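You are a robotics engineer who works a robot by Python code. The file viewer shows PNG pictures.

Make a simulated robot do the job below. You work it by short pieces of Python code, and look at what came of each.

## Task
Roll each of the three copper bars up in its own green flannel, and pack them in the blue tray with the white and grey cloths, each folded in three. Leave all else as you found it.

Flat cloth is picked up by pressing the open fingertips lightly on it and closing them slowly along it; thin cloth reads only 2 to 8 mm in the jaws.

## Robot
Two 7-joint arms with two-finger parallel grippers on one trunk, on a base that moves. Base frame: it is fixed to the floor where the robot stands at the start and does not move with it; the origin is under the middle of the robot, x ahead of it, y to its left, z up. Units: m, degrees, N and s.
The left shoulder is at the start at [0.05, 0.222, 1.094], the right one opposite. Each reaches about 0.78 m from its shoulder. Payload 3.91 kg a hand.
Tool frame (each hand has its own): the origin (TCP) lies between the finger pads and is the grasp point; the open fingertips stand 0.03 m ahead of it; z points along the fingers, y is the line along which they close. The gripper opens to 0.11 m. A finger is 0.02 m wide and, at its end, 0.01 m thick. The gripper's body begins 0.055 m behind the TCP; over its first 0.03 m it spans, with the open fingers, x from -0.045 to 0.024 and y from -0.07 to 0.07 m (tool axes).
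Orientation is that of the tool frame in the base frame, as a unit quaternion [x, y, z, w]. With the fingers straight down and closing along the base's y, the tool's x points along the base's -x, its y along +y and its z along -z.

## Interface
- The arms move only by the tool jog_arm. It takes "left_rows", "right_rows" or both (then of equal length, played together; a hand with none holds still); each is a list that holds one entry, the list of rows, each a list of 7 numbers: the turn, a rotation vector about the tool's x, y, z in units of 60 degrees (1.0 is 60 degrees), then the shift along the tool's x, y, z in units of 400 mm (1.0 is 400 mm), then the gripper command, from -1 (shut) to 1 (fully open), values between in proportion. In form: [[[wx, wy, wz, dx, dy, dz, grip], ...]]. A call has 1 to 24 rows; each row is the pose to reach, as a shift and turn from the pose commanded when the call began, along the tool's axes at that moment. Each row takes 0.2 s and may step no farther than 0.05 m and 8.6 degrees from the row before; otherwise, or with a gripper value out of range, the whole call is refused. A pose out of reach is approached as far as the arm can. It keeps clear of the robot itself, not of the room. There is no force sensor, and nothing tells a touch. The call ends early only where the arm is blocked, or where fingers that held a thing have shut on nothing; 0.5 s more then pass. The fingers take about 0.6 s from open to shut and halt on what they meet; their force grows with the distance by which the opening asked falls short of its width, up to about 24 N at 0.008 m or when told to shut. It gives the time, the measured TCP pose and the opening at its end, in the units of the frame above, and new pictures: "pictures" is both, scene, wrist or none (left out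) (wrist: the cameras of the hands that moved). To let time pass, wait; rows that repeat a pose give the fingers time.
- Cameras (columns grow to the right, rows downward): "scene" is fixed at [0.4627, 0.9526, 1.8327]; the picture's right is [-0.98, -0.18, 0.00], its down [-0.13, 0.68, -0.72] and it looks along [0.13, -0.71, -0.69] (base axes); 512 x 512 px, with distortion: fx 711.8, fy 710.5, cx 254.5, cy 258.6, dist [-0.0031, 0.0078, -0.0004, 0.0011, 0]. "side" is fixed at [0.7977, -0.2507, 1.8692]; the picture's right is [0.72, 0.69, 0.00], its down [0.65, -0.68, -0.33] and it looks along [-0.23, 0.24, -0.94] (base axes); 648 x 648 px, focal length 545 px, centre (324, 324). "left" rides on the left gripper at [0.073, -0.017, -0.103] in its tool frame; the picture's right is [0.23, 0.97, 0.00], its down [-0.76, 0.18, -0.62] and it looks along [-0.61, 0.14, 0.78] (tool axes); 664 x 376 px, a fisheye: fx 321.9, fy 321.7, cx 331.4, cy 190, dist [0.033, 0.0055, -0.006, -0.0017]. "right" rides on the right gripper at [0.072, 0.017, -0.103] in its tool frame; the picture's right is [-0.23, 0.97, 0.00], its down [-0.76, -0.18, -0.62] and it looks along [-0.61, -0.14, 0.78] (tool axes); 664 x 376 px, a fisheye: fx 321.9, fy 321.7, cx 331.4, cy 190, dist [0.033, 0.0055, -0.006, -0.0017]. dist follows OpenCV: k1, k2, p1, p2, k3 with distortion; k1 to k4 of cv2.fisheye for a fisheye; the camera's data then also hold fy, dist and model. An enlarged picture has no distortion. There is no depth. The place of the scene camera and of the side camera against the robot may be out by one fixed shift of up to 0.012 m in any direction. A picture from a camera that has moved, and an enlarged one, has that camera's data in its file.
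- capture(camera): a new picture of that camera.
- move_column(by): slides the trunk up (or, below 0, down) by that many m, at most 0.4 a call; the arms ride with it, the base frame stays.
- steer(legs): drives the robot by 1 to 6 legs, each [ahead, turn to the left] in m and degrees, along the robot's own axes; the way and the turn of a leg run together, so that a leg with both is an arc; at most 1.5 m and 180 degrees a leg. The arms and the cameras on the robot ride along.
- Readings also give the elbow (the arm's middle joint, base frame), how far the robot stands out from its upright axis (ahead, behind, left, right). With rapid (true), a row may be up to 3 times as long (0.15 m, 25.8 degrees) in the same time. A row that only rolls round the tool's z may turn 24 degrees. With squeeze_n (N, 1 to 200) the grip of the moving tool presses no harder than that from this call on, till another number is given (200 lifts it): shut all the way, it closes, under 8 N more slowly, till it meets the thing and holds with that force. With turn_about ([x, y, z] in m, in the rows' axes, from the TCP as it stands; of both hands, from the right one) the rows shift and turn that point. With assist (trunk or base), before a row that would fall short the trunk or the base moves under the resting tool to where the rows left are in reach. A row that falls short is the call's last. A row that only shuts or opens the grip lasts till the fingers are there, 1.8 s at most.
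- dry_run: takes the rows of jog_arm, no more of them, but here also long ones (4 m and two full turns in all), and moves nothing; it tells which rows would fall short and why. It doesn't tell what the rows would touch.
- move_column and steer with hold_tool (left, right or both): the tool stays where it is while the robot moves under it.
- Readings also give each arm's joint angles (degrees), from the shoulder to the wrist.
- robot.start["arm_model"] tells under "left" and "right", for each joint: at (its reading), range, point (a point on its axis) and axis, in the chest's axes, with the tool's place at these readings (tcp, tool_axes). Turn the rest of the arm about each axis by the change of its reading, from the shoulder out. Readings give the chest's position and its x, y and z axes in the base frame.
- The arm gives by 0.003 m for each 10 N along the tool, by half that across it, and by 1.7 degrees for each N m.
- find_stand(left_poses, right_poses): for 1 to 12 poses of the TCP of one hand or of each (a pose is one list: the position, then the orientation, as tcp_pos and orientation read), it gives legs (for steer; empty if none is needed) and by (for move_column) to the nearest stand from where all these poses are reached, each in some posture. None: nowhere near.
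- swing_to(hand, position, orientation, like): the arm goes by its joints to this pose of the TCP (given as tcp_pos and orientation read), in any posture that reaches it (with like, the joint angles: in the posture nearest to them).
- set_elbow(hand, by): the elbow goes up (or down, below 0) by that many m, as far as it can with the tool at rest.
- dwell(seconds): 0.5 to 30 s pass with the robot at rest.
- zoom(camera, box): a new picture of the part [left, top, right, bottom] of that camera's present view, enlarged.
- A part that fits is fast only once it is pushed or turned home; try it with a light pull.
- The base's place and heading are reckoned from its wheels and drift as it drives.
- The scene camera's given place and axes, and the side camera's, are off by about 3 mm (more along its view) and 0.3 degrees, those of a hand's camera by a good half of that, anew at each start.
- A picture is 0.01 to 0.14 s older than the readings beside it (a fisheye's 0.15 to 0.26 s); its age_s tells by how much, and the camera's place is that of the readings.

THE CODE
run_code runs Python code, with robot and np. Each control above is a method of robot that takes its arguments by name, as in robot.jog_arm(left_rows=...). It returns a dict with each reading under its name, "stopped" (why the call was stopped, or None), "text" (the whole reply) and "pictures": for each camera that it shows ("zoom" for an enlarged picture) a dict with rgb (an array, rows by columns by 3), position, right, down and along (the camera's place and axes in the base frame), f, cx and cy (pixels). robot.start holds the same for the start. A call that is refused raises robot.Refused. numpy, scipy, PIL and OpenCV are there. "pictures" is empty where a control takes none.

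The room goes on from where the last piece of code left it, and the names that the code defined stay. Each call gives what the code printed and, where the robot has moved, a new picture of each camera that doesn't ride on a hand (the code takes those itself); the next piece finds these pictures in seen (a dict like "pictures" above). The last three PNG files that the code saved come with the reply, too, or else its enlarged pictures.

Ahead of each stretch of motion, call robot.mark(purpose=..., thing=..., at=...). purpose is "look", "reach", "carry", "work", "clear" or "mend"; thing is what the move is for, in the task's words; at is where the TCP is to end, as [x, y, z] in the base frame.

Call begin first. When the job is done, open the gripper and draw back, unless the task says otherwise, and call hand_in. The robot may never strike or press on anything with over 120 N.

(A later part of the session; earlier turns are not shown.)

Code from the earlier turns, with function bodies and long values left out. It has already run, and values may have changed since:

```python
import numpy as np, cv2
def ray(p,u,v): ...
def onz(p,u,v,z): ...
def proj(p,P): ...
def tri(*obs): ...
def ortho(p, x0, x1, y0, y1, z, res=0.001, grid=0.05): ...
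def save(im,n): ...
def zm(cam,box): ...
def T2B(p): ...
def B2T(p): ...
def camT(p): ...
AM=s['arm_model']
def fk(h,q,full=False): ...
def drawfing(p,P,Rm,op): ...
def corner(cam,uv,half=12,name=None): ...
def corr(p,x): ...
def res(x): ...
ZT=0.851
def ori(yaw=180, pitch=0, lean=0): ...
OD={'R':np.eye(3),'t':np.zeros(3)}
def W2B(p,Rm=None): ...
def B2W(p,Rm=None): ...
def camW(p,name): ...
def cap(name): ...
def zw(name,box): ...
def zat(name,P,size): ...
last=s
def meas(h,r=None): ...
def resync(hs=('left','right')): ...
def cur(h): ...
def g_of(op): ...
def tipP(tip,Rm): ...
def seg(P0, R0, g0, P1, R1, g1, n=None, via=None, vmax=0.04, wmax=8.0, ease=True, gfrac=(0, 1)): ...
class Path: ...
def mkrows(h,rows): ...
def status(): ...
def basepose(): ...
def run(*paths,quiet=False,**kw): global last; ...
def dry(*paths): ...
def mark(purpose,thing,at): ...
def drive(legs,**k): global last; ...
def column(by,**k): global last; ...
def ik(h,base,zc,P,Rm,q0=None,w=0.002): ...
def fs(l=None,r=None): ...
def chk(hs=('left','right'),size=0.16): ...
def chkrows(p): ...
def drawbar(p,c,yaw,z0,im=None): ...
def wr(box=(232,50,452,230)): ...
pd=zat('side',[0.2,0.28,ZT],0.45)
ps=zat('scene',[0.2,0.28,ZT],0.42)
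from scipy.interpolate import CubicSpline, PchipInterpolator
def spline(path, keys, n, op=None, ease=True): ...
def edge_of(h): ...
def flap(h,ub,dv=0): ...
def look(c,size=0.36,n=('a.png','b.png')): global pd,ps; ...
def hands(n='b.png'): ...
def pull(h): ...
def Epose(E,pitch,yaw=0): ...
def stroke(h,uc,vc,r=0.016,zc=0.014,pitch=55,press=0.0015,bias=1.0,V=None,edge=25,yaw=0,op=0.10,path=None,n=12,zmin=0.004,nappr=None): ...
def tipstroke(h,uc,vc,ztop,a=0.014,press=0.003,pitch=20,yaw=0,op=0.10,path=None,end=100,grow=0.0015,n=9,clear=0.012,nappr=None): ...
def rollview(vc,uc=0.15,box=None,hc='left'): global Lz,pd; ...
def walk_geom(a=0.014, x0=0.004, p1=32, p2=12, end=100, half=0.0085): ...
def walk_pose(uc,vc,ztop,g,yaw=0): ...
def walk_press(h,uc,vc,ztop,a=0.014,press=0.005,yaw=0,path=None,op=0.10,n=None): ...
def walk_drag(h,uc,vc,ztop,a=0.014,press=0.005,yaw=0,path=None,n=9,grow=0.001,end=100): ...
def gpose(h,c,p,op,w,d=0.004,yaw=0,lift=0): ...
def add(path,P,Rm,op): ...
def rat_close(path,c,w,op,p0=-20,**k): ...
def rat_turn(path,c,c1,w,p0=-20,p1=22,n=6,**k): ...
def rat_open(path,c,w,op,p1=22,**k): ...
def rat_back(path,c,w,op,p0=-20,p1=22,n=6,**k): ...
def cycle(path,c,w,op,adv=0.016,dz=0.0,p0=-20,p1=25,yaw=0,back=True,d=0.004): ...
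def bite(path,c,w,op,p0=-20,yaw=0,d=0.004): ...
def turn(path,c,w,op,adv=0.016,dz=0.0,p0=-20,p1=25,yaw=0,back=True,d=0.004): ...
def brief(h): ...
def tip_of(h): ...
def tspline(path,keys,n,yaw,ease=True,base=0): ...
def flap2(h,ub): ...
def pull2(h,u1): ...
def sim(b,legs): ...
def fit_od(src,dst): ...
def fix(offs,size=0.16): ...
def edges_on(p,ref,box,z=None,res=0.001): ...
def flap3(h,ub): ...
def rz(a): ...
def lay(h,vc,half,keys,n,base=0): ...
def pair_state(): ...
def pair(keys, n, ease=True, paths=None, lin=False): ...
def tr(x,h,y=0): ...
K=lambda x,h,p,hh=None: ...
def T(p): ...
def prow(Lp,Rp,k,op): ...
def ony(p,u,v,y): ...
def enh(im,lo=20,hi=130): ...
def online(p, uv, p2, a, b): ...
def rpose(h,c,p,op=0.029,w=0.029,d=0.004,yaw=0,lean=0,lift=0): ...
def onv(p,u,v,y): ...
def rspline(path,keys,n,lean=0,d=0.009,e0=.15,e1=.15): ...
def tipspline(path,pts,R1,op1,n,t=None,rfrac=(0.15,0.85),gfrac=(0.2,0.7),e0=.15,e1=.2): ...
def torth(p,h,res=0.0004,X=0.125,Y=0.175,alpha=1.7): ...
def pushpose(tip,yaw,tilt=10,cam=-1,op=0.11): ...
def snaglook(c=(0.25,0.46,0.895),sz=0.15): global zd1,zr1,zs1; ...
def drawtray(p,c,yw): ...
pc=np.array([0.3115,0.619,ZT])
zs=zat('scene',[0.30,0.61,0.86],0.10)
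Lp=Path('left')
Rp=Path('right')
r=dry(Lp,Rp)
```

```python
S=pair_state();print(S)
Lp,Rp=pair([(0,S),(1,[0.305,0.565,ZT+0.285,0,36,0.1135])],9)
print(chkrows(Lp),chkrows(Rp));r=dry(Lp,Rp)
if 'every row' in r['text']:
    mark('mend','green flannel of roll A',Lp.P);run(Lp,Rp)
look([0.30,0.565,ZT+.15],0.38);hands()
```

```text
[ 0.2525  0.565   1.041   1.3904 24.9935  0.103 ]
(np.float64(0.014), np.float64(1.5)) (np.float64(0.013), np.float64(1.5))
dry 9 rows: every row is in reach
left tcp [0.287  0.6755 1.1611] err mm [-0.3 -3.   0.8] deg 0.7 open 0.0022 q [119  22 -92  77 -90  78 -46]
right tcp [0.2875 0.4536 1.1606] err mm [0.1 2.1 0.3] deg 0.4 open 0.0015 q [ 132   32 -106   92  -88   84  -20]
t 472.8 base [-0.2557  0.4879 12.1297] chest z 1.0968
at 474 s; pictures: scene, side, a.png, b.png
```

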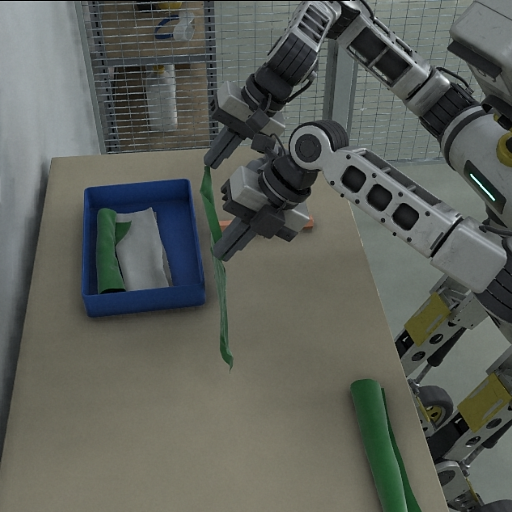

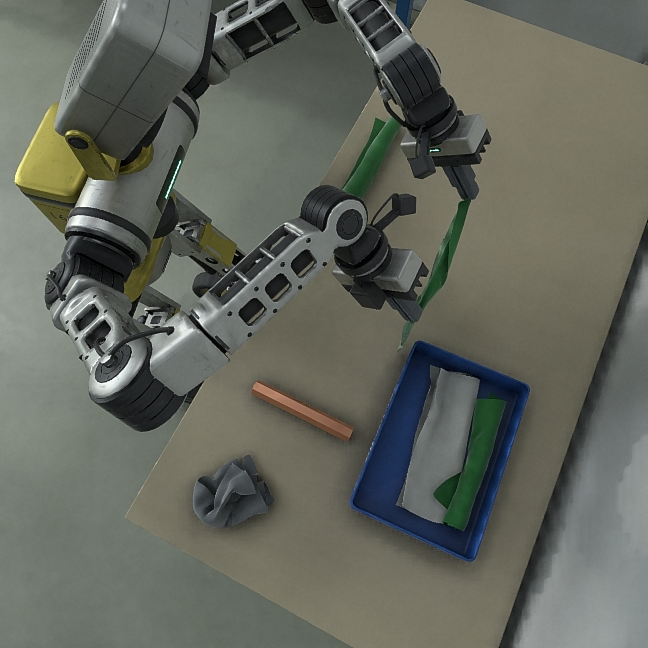

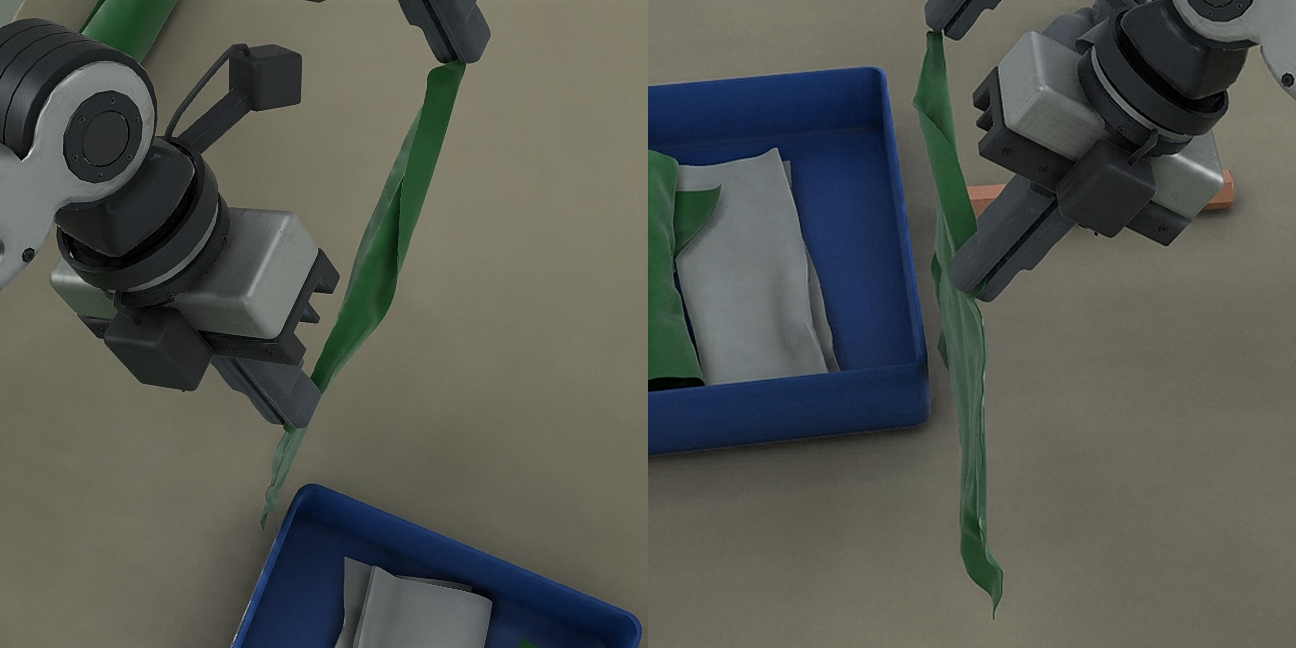

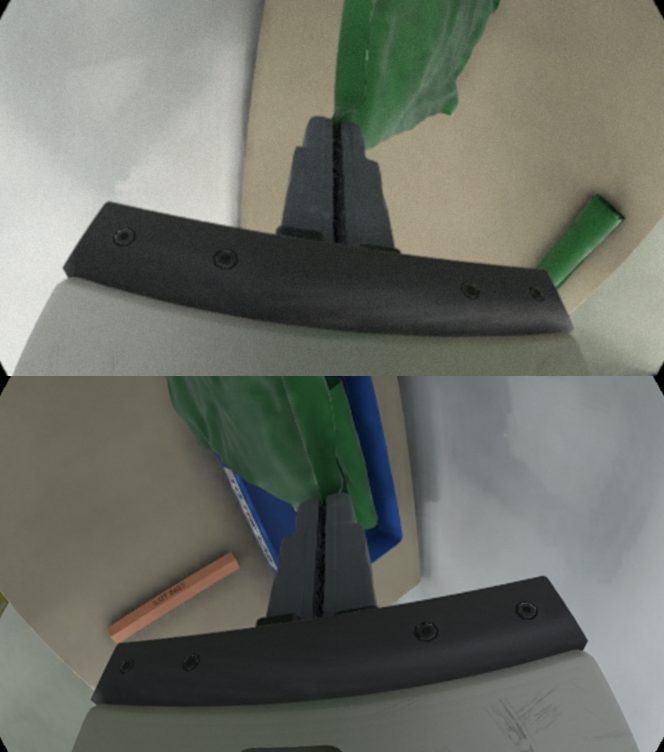

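```python
z1=zat('side',[0.305,0.565,ZT+0.26],0.2);z2=zat('scene',[0.305,0.565,ZT+0.26],0.2)
save(cv2.convertScaleAbs(np.hstack([cv2.resize(z['rgb'],(660,660),interpolation=cv2.INTER_CUBIC) for z in(z1,z2)]),alpha=2.0),'a.png')
save(cv2.convertScaleAbs(wr((230,0,480,160)),alpha=1.6),'b.png')
pl=cap('left');pr=cap('right');k=512/648
print('K1',tri((ps,(996-648)*k,617*k),(pl,457,113)),'K2',tri((pd,262,528),(pr,203,450-376)))
```

```text
K1 (array([0.2948, 0.7054, 0.9033]), [0.0051519954017541295, 0.005151995401753996]) K2 (array([0.3103, 0.4662, 0.9036]), [0.006720866999452423, 0.006720866999452401])
at 474 s; pictures: a.png, b.png
```

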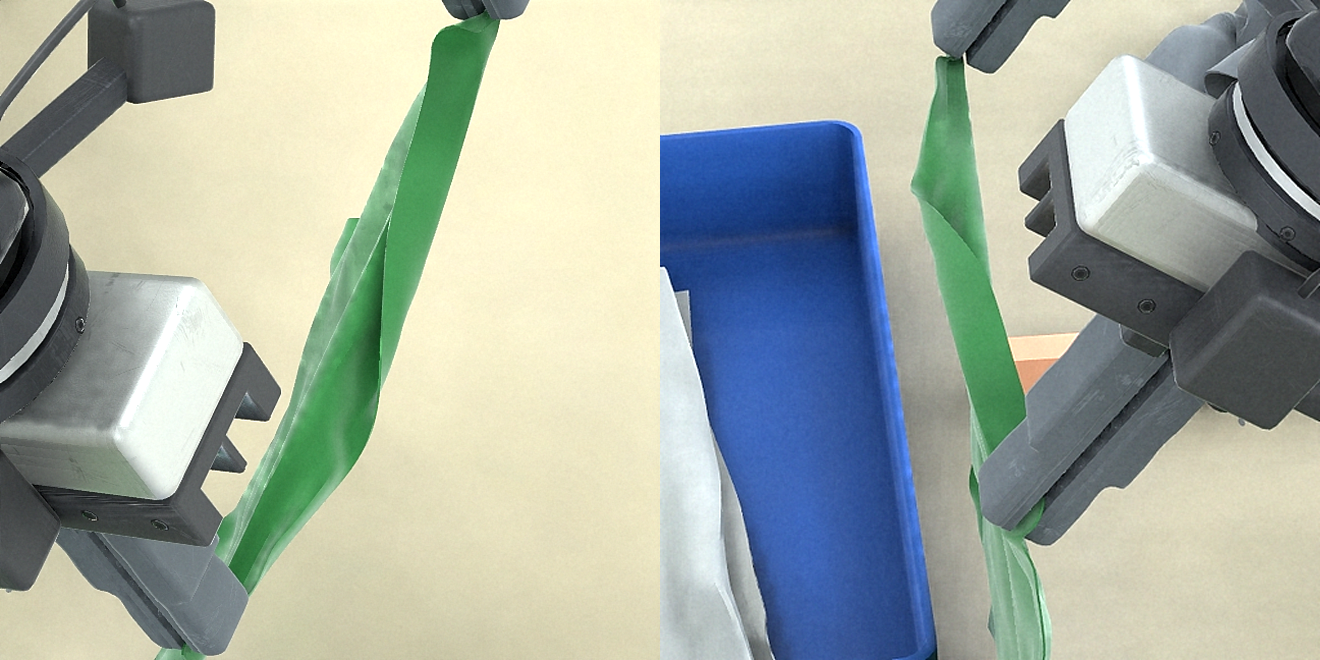

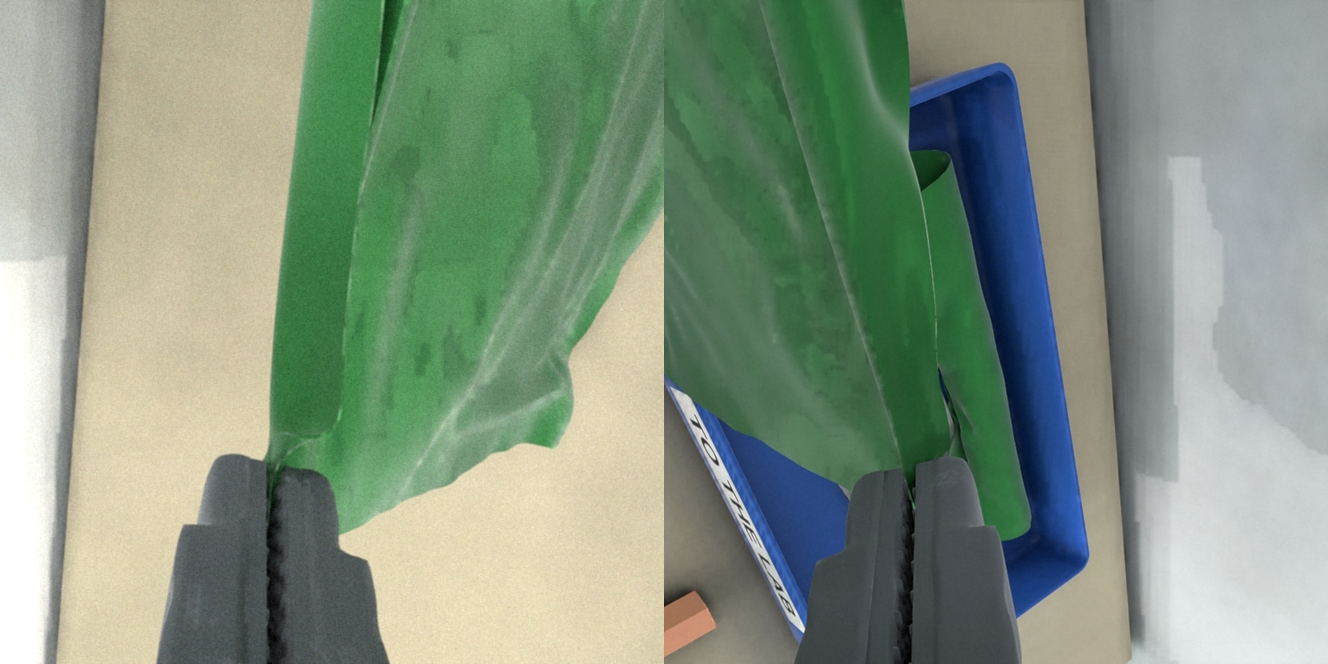

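```python
zl=zw('left',[230,0,480,160]);zr=zw('right',[130,0,330,150])
kk=648/660
print('K1',tri((ps,(996-648)*k,617*k),(zl,558,446)),tri((z1,359*kk,218*kk),(zl,558,446)),tri((z1,359*kk,218*kk),(ps,(996-648)*k,617*k)))
a=zat('side',[0.305,0.45,ZT+0.03],0.1);b_=zat('scene',[0.30,0.69,ZT+0.03],0.1)
save(cv2.convertScaleAbs(np.hstack([zr['rgb'],cv2.resize(a['rgb'],(664,664)),cv2.resize(b_['rgb'],(664,664))]),alpha=1.6),'a.png')
```

```text
K1 (array([0.2947, 0.7081, 0.9069]), [0.005469854195938844, 0.005469854195938699]) (array([0.289 , 0.7019, 0.9399]), [0.005185235287693418, 0.005185235287693401]) (array([0.2968, 0.7168, 0.9201]), [0.0038590642348322753, 0.0038590642348321183])
at 474 s; pictures: a.png
```

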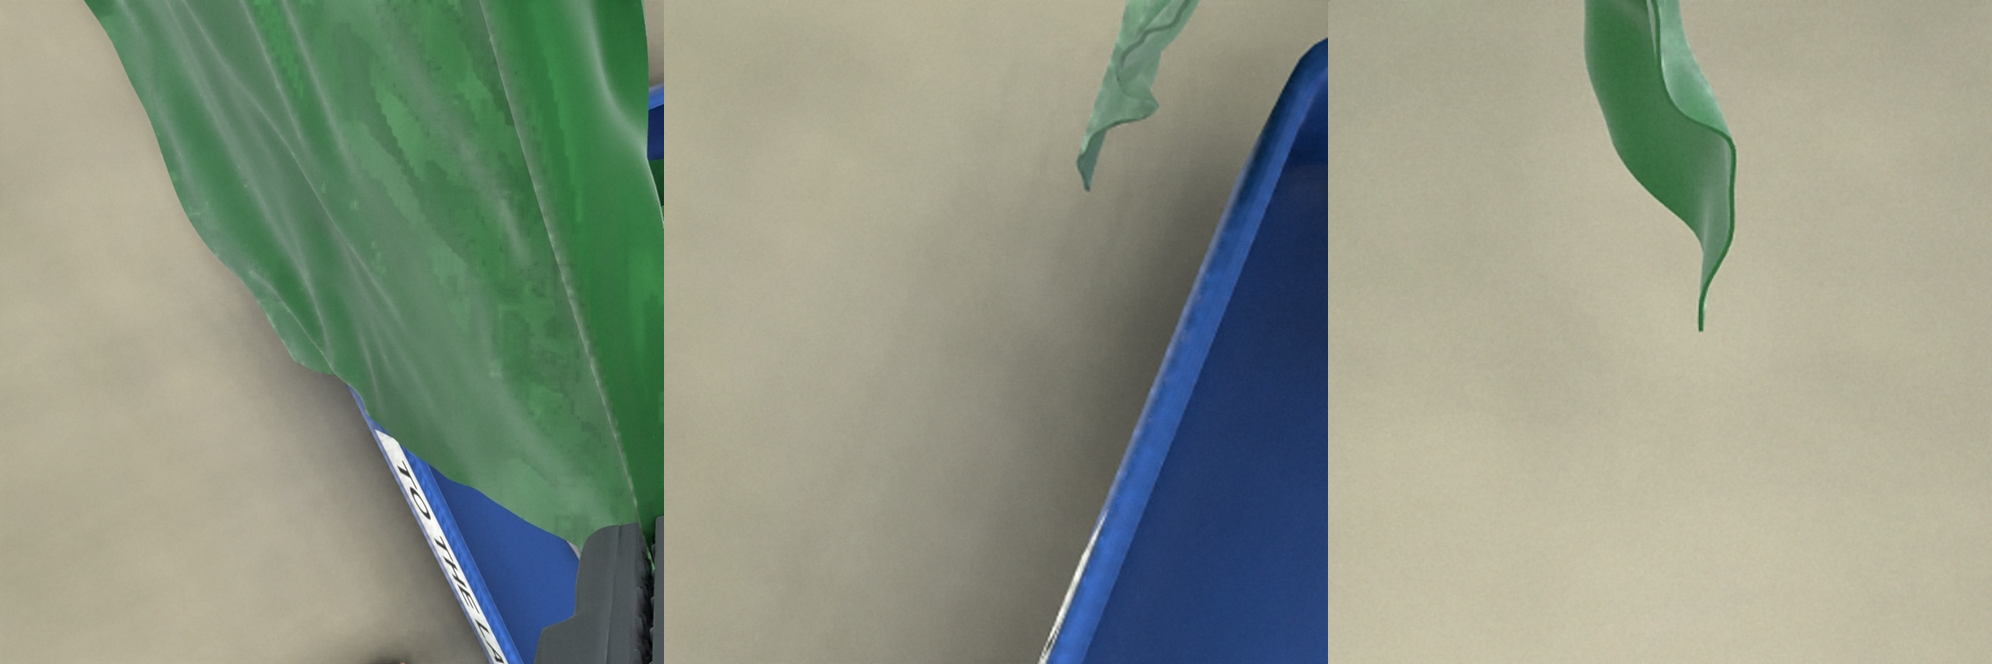

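```python
def laypath(h,keys,n):
    sg=1 if h=='left' else -1;p=Path(h);T0=tip_of(h)
    t=np.array([k[0] for k in keys]);V=np.array([k[1:] for k in keys],float);V[0,:3]=T0-[0,0,ZT];f=PchipInterpolator(t,V)
    for i in range(1,n+1):
        x=i/n;x=x*x/(2*.15*.85) if x<.15 else (1-(1-x)**2/(2*.15*.85) if x>.85 else (x-.075)/.85)
        v=f(x);Rm=ori(90*sg,v[3],v[4]);P=tipP(v[:3]+[0,0,ZT],Rm);p.rows.append((P,Rm,p.g));p.P,p.R=P,Rm
    return p
base_k=[(0,0.305,0.285,36,0),(0.10,0.309,0.256,36,0),(0.22,0.288,0.224,34,0),(0.40,0.238,0.177,30,0.1),(0.64,0.166,0.112,24,0.5),(0.87,0.096,0.046,17,0.9),(1,0.058,0.013,12,1)]
Lp=laypath('left',[(t,u,0.565+0.1095,z,p,0) for t,u,z,p,l in base_k],23)
Rp=laypath('right',[(t,u,0.565-0.1095,z,p,-8*l) for t,u,z,p,l in base_k],23)
print(chkrows(Lp),chkrows(Rp));r=dry(Lp,Rp)
if 'every row' in r['text']:
    mark('mend','lay the green flannel of roll A flat',Lp.P);run(Lp,Rp)
look([0.17,0.565,ZT],0.40);hands()
```

```text
(np.float64(0.021), np.float64(1.8)) (np.float64(0.021), np.float64(1.9))
dry 23 rows: every row is in reach
left tcp [0.0523 0.6736 0.8944] err mm [ 0.5 -0.9  1.1] deg 0.4 open 0.0022 q [ 103   41 -107  133 -101   75   -9]
right tcp [0.0528 0.4607 0.8942] err mm [1.  1.1 1.1] deg 0.4 open 0.0015 q [ 114   22 -115  134  -91   76   30]
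t 479.3 base [-0.2557  0.4879 12.1297] chest z 1.097
at 479 s; pictures: scene, side, a.png, b.png
```

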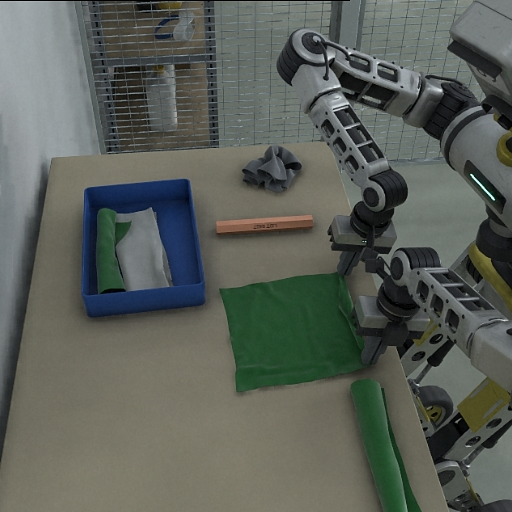

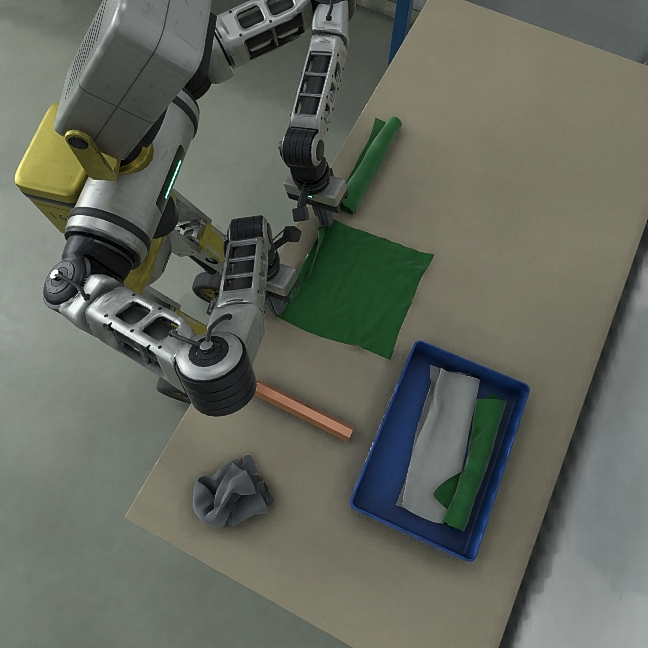

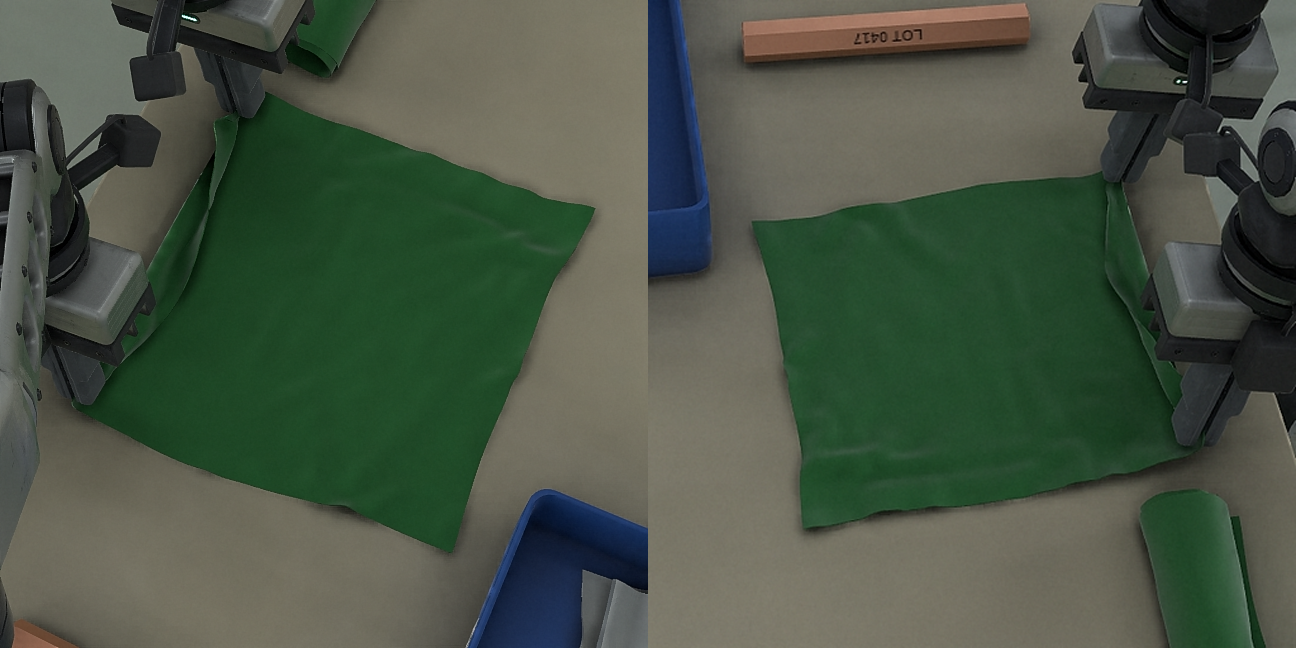

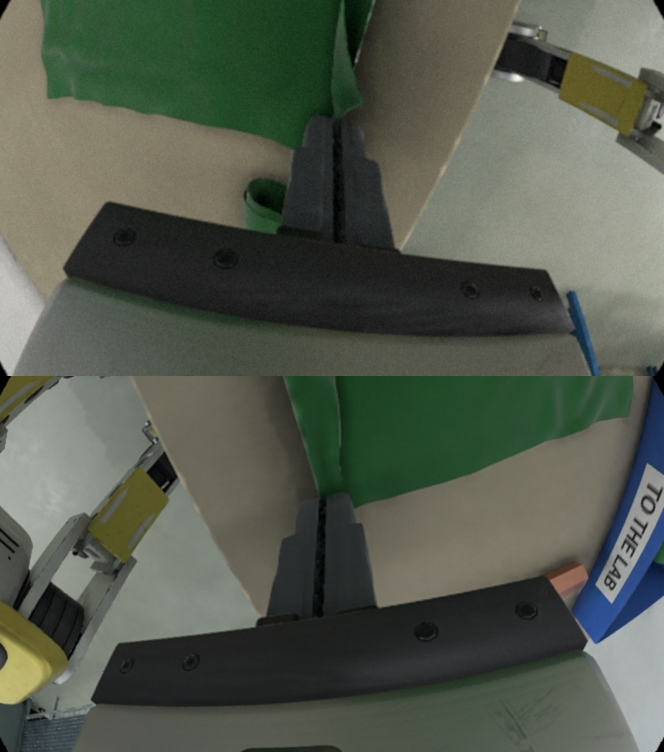

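```python
zd=zat('side',[0.18,0.50,0.853],0.5);zs=zat('scene',[0.18,0.50,0.853],0.5)
save(cv2.convertScaleAbs(np.hstack([ortho(p,0.0,0.36,0.40,0.74,ZT+0.001,res=0.0005,grid=0.02) for p in(zd,zs)]),alpha=1.5),'a.png')
bd=zat('side',[0.195,0.30,0.86],0.25);bs=zat('scene',[0.195,0.30,0.86],0.25)
save(np.hstack([ortho(p,0.07,0.32,0.25,0.35,ZT+0.024,res=0.0003,grid=0.01) for p in(bd,bs)]),'b.png')
```

```text
at 479 s; pictures: a.png, b.png
```

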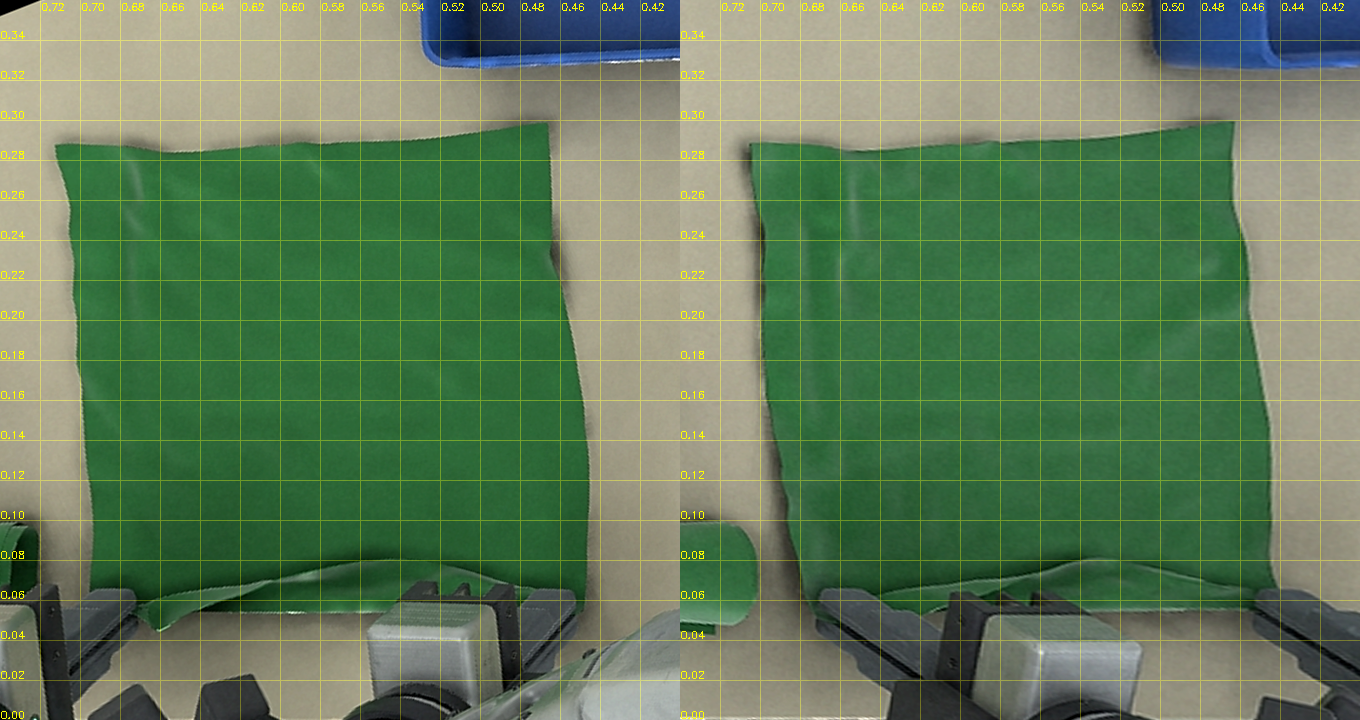

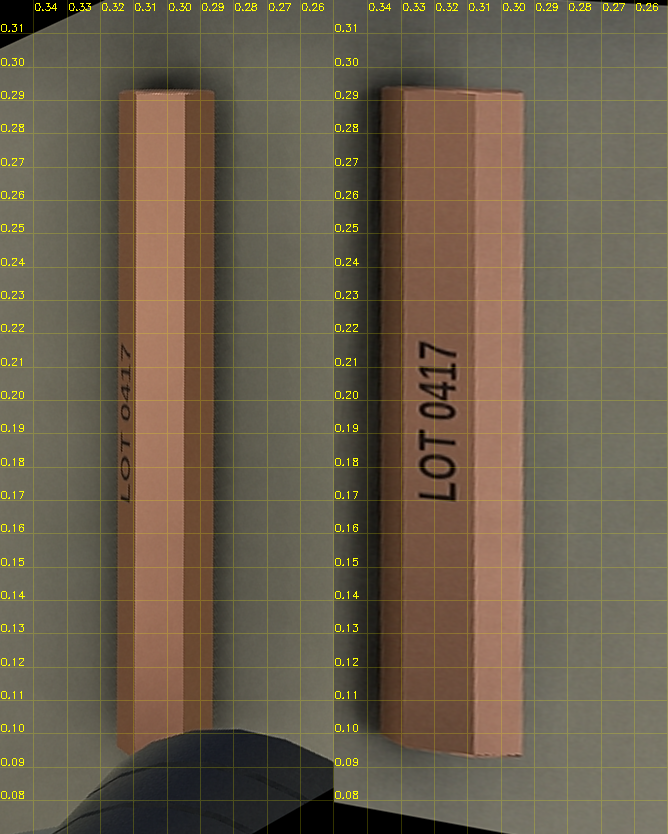

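```python
bA=np.array([0.1928,0.3012,0.8555])
for y in(0,-180):
    Rm=ori(y);print(y,ik('right',basepose(),1.097,tipP(bA,Rm),Rm,last['right_joint angles'])[:3])
print(AM['right']['range'])
Lp=Path('left').by([0,0,0.002],op=0.022,n=2).by([-0.026,0,0.003],Rm=ori(90,8),n=4)
tipspline(Lp,[[0.04,0.69,ZT+0.06],[0.20,0.78,ZT+0.11]],ori(90,0),0.036,13,rfrac=(0.2,1))
Rp=Path('right').by([0,0,0.002],op=0.022,n=2).by([-0.026,0,0.003],Rm=ori(-90,6,-8),n=4)
tipspline(Rp,[[0.04,0.445,ZT+0.06],[0.15,0.34,ZT+0.085],bA+[0,0,0.045]],ori(-180),0.05,17,rfrac=(0.12,0.97),e1=0.25)
print(chkrows(Lp),chkrows(Rp));r=dry(Lp,Rp)
```

```text
0 (array([ 113,   61, -122,  114,  -84,   75, -119]), np.float64(0.0), np.float64(0.0))
-180 (array([ 113,   61, -122,  114,  -84,   75,   61]), np.float64(0.0), np.float64(0.0))
[[-66.0, 170.0], [-23.0, 147.0], [-147.0, 147.0], [2.0, 144.0], [-164.0, 164.0], [-115.0, 115.0], [-172.0, 172.0]]
(np.float64(0.03), np.float64(1.4)) (np.float64(0.026), np.float64(11.7))
dry 23 rows: every row is in reach
at 479 s; pictures: scene, side
```

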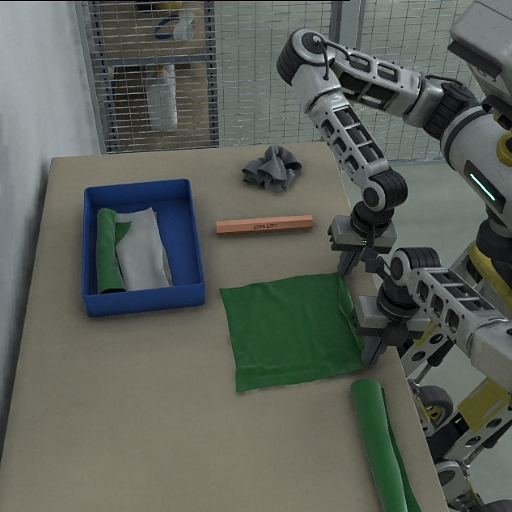

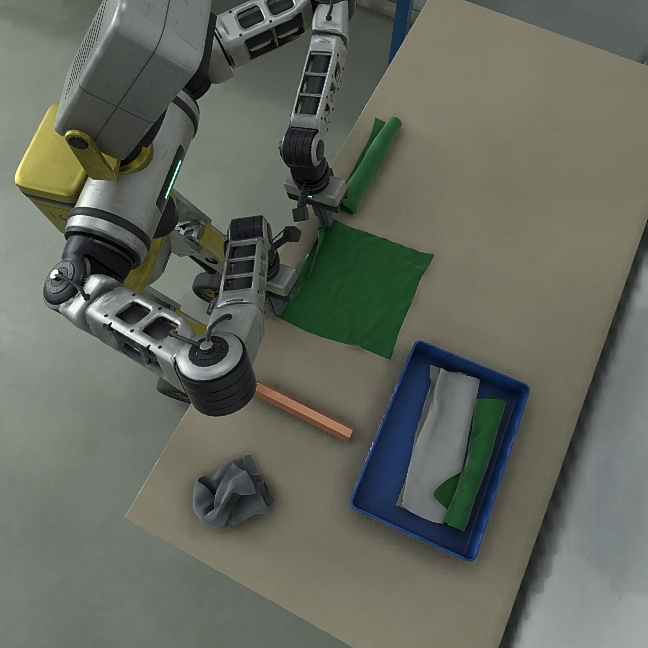

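```python
Rp=Path('right').by([0,0,0.002],op=0.022,n=2).by([-0.026,0,0.003],Rm=ori(-90,6,-8),n=4)
Rp.to(tipP(bA+[0,0,0.045],ori(-180)),ori(-180),op=0.05,via=[[0.025,0.46,0.99],[0.17,0.36,0.99]],n=15)
print(chkrows(Lp),chkrows(Rp));r=dry(Lp,Rp)
if 'every row' in r['text'] and chkrows(Rp)[1]<8.6:
    mark('mend','bare copper bar A',Rp.P);run(Lp,Rp)
    pr=cap('right');save(cv2.convertScaleAbs(drawbar(pr,bA,90,ZT),alpha=1.2),'b.png')
    look([0.17,0.565,ZT],0.40)
```

```text
(np.float64(0.03), np.float64(1.4)) (np.float64(0.023), np.float64(7.6))
dry 21 rows: every row is in reach
left tcp [0.1999 0.7805 0.9912] err mm [-0.1  0.5  0.2] deg 0.1 open 0.0363 q [ 107   36 -100   83  -77   92  -56]
right tcp [0.1929 0.3013 0.9296] err mm [ 0.1  0.1 -0.9] deg 0.3 open 0.0484 q [ 120   61 -122  114  -79   80   60]
t 483.9 base [-0.2557  0.4879 12.1297] chest z 1.0976
at 484 s; pictures: scene, side, b.png, a.png
```

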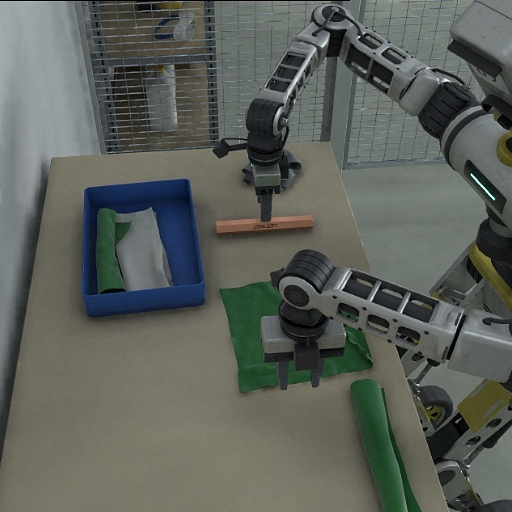

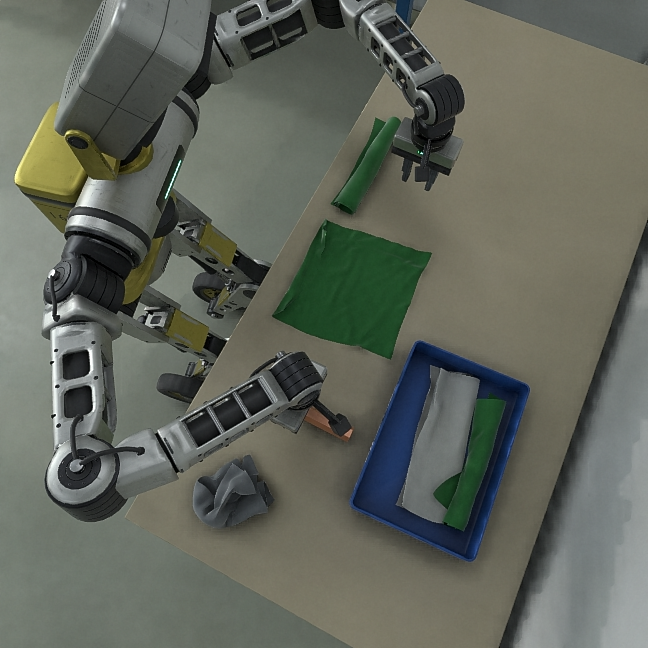

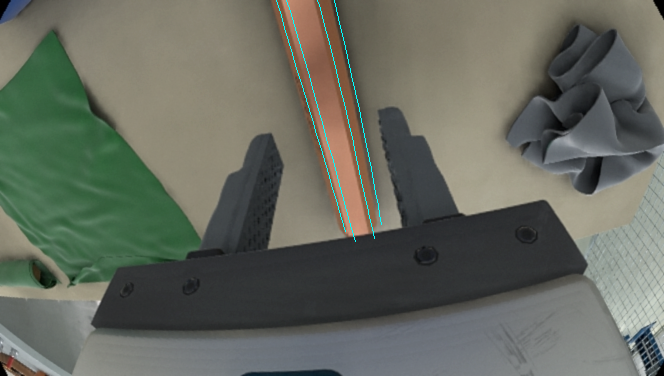

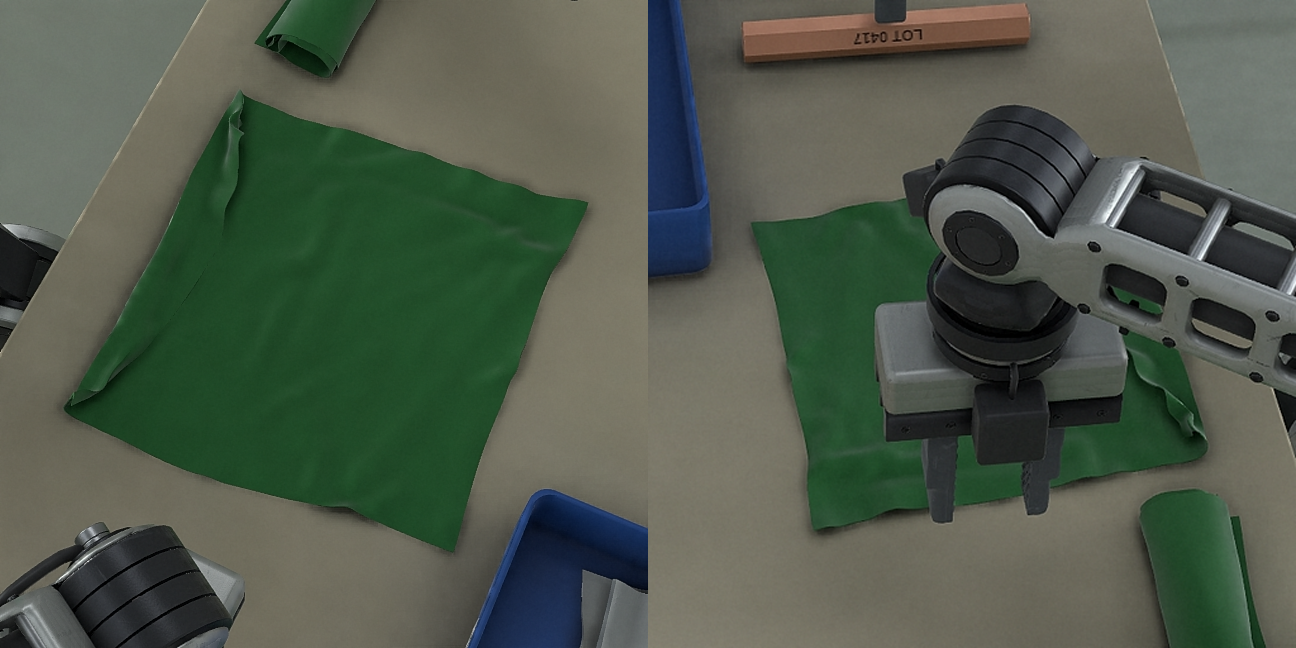

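```python
OD['t']=OD['t']+[0,-0.0012,0]
zd=zat('side',[0.18,0.56,0.853],0.42)
save(cv2.convertScaleAbs(ortho(zd,0.0,0.36,0.40,0.74,ZT+0.001,res=0.0005,grid=0.02),alpha=1.5),'b.png')
g=bA+[0,0.001,0]
Rp=Path('right').tip(g,n=5).to(op=0.03,n=2,ease=False).to(op=0,n=1).hold(1)
mark('mend','bare copper bar A',Rp.P);run(Rp,quiet=True);brief('right')
if 0.022<last['right_opening']<0.03:
    YA=2.5;pA=np.array([0.203,0.581,0.8555+0.0016])
    Rp=Path('right').tip(pA+[0,0,0.012],ori(-90+YA),via=[tipP(g+[0,0.01,0.085],ori(-180)),tipP(pA+[0,-0.04,0.075],ori(-90))],n=17)
    print(chkrows(Rp),[np.round(a[0]+.03*a[1][:,2]-[0,0,ZT],3).tolist() for a in Rp.rows[::2]]);r=dry(Rp)
```

```text
right open 0.0285 err [ 0.2 -0.4 -0.7] q [ 114   61 -124  114  -84   74   61]
(np.float64(0.023), np.float64(6.8)) [[0.193, 0.303, 0.008], [0.193, 0.315, 0.032], [0.195, 0.355, 0.055], [0.197, 0.4, 0.065], [0.199, 0.447, 0.067], [0.2, 0.493, 0.061], [0.202, 0.538, 0.049], [0.203, 0.572, 0.029], [0.203, 0.581, 0.018]]
dry 17 rows: every row is in reach
at 487 s; pictures: scene, side, b.png
```

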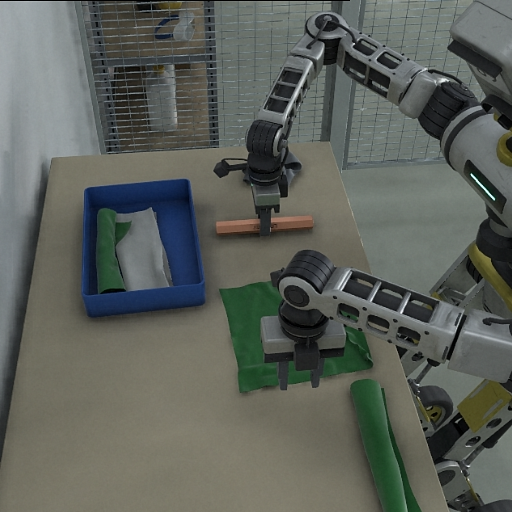

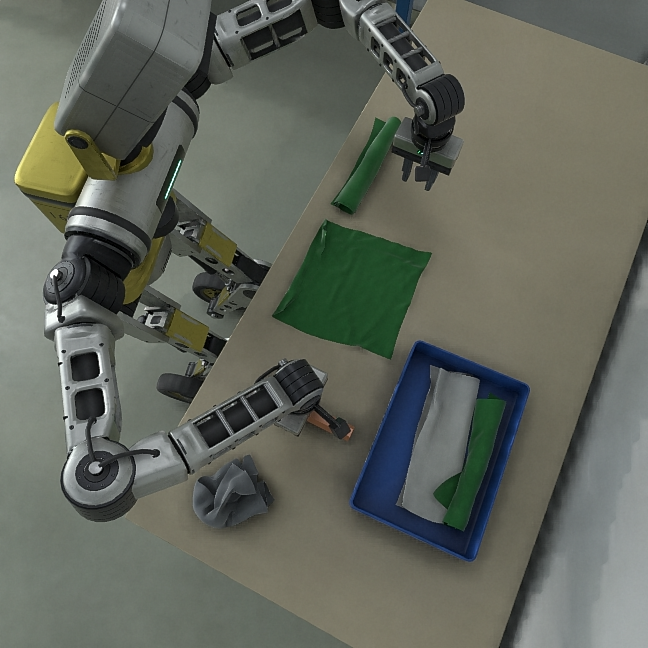

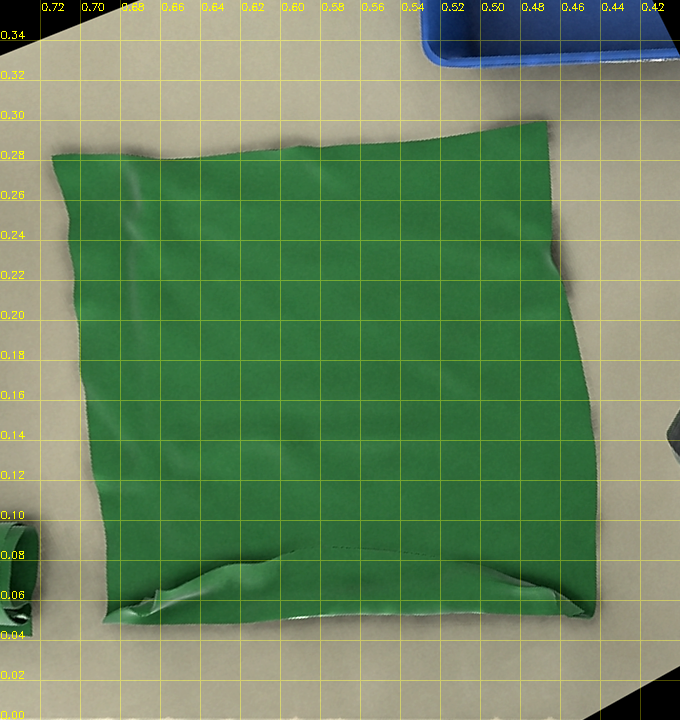

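```python
YA=5.0;pA=np.array([0.203,0.5795,0.8555+0.0012])
Rp=Path('right').tip(pA+[0,0,0.012],ori(-90+YA),via=[tipP(g+[0,0.01,0.085],ori(-180)),tipP(pA+[0,-0.04,0.075],ori(-90))],n=17)
print(chkrows(Rp));r=dry(Rp)
if 'every row' in r['text']:
    mark('mend','copper bar A onto its flannel',tipP(pA,Rp.R));run(Rp,quiet=True);brief('right')
    zs=zat('scene',[0.2,0.58,0.86],0.3);zd=zat('side',[0.2,0.58,0.86],0.3)
    save(np.hstack([drawbar(zd,pA,YA,ZT+0.013),cv2.resize(drawbar(zs,pA,YA,ZT+0.013),(648,648))]),'a.png')
```

```text
(np.float64(0.023), np.float64(7.0))
dry 17 rows: every row is in reach
right open 0.0285 err [ 0.3  0.1 -0.7] q [ 101   11 -108   82  -76   77  -15]
at 490 s; pictures: scene, side, a.png
```

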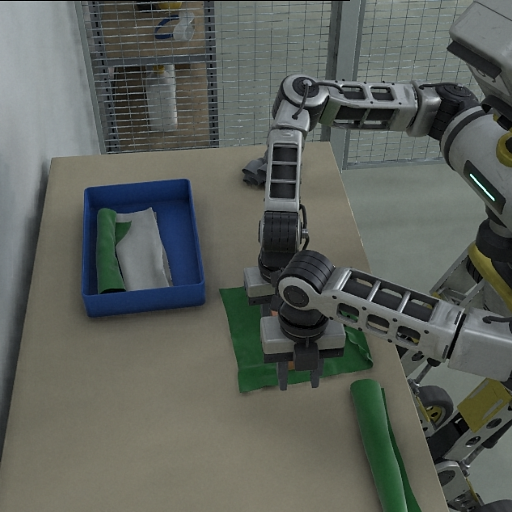

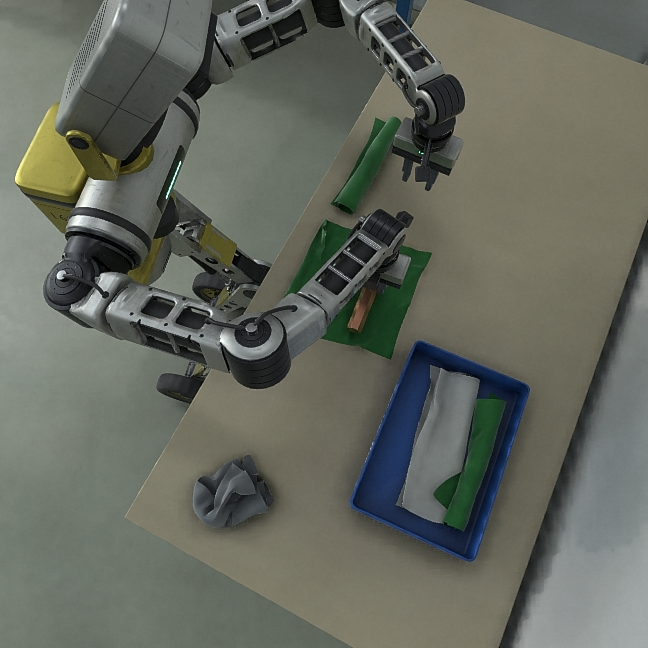

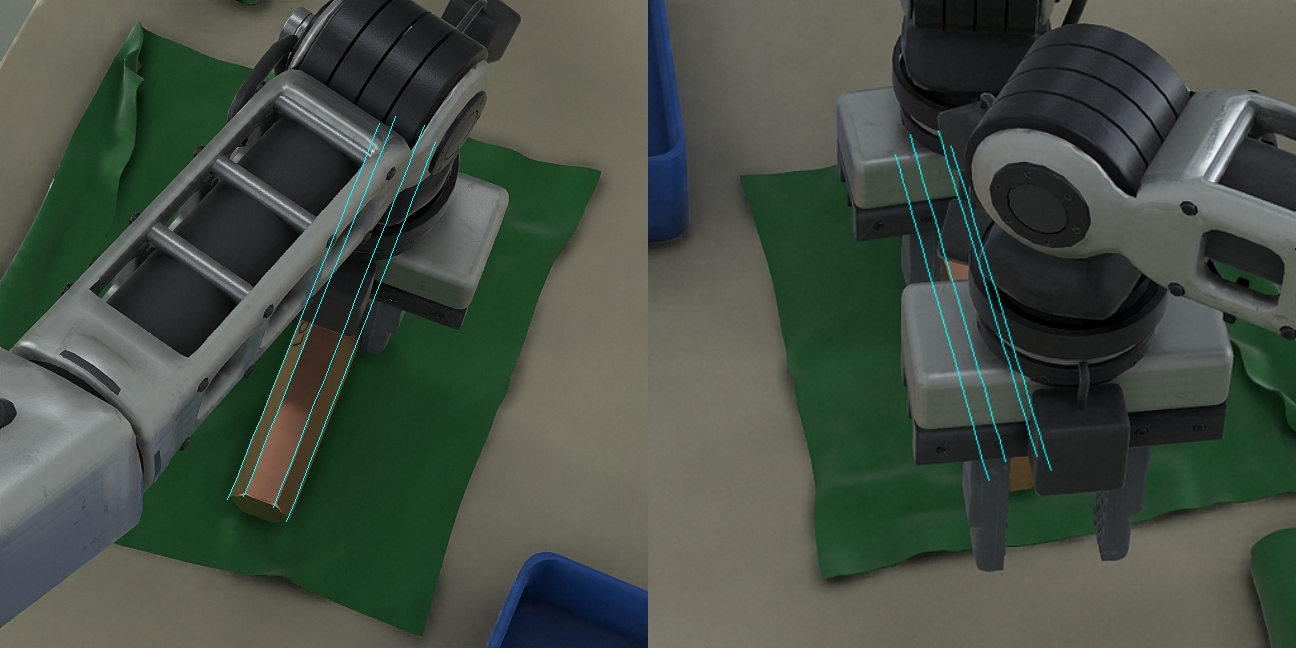

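```python
fA=rz(YA)@np.array([1.,0,0]);lA=rz(YA)@np.array([0,1.,0]);c0=np.array([pA[0],pA[1],ZT])
gL=c0+0.105*lA+0.0655*fA;gR=c0-0.103*lA+0.064*fA;print(gL,gR)
Rp=Path('right').tip(pA-[0,0,0.0003],n=4).hold(1).to(op=0.045,n=2,ease=False);run(Rp,quiet=True);brief('right')
Rp=Path('right');tipspline(Rp,[pA+[0,0,0.035],(pA+gR)/2+[0.005,0,0.05],gR+[0,0,0.02],gR+[0,0,-0.0012]],ori(-90+YA),0.035,16,gfrac=(0.3,0.7),e1=0.25);Rp.hold(1)
Lp=Path('left');tipspline(Lp,[[0.24,0.73,ZT+0.085],gL+[0,0,0.025],gL+[0,0,-0.0012]],ori(90+YA),0.036,16,e0=0.4,e1=0.25);Lp.hold(1)
print(chkrows(Lp),chkrows(Rp));r=dry(Lp,Rp)
if 'every row' in r['text']:
    mark('reach','far edge of the green flannel of bar A',Lp.P);run(Lp,Rp)
    save(cv2.convertScaleAbs(wr((200,30,460,230)),alpha=1.3),'a.png')
```

```text
[0.2591 0.6898 0.851 ] [0.2757 0.4825 0.851 ]
right open 0.0446 err [ 0.3  0.2 -0.2] q [ 100   11 -108   81  -77   76  -15]
(np.float64(0.019), np.float64(1.0)) (np.float64(0.02), np.float64(0.0))
dry 17 rows: every row is in reach
left tcp [0.2593 0.6899 0.8813] err mm [0.2 0.1 1.5] deg 0.2 open 0.0363 q [  94   16 -104   65  -81   81  -50]
right tcp [0.2759 0.4822 0.8816] err mm [ 0.2 -0.3  1.8] deg 0.1 open 0.0344 q [  99   24 -109   78  -78   77  -32]
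t 495.9 base [-0.2557  0.4867 12.1297] chest z 1.0974
at 496 s; pictures: scene, side, a.png
```

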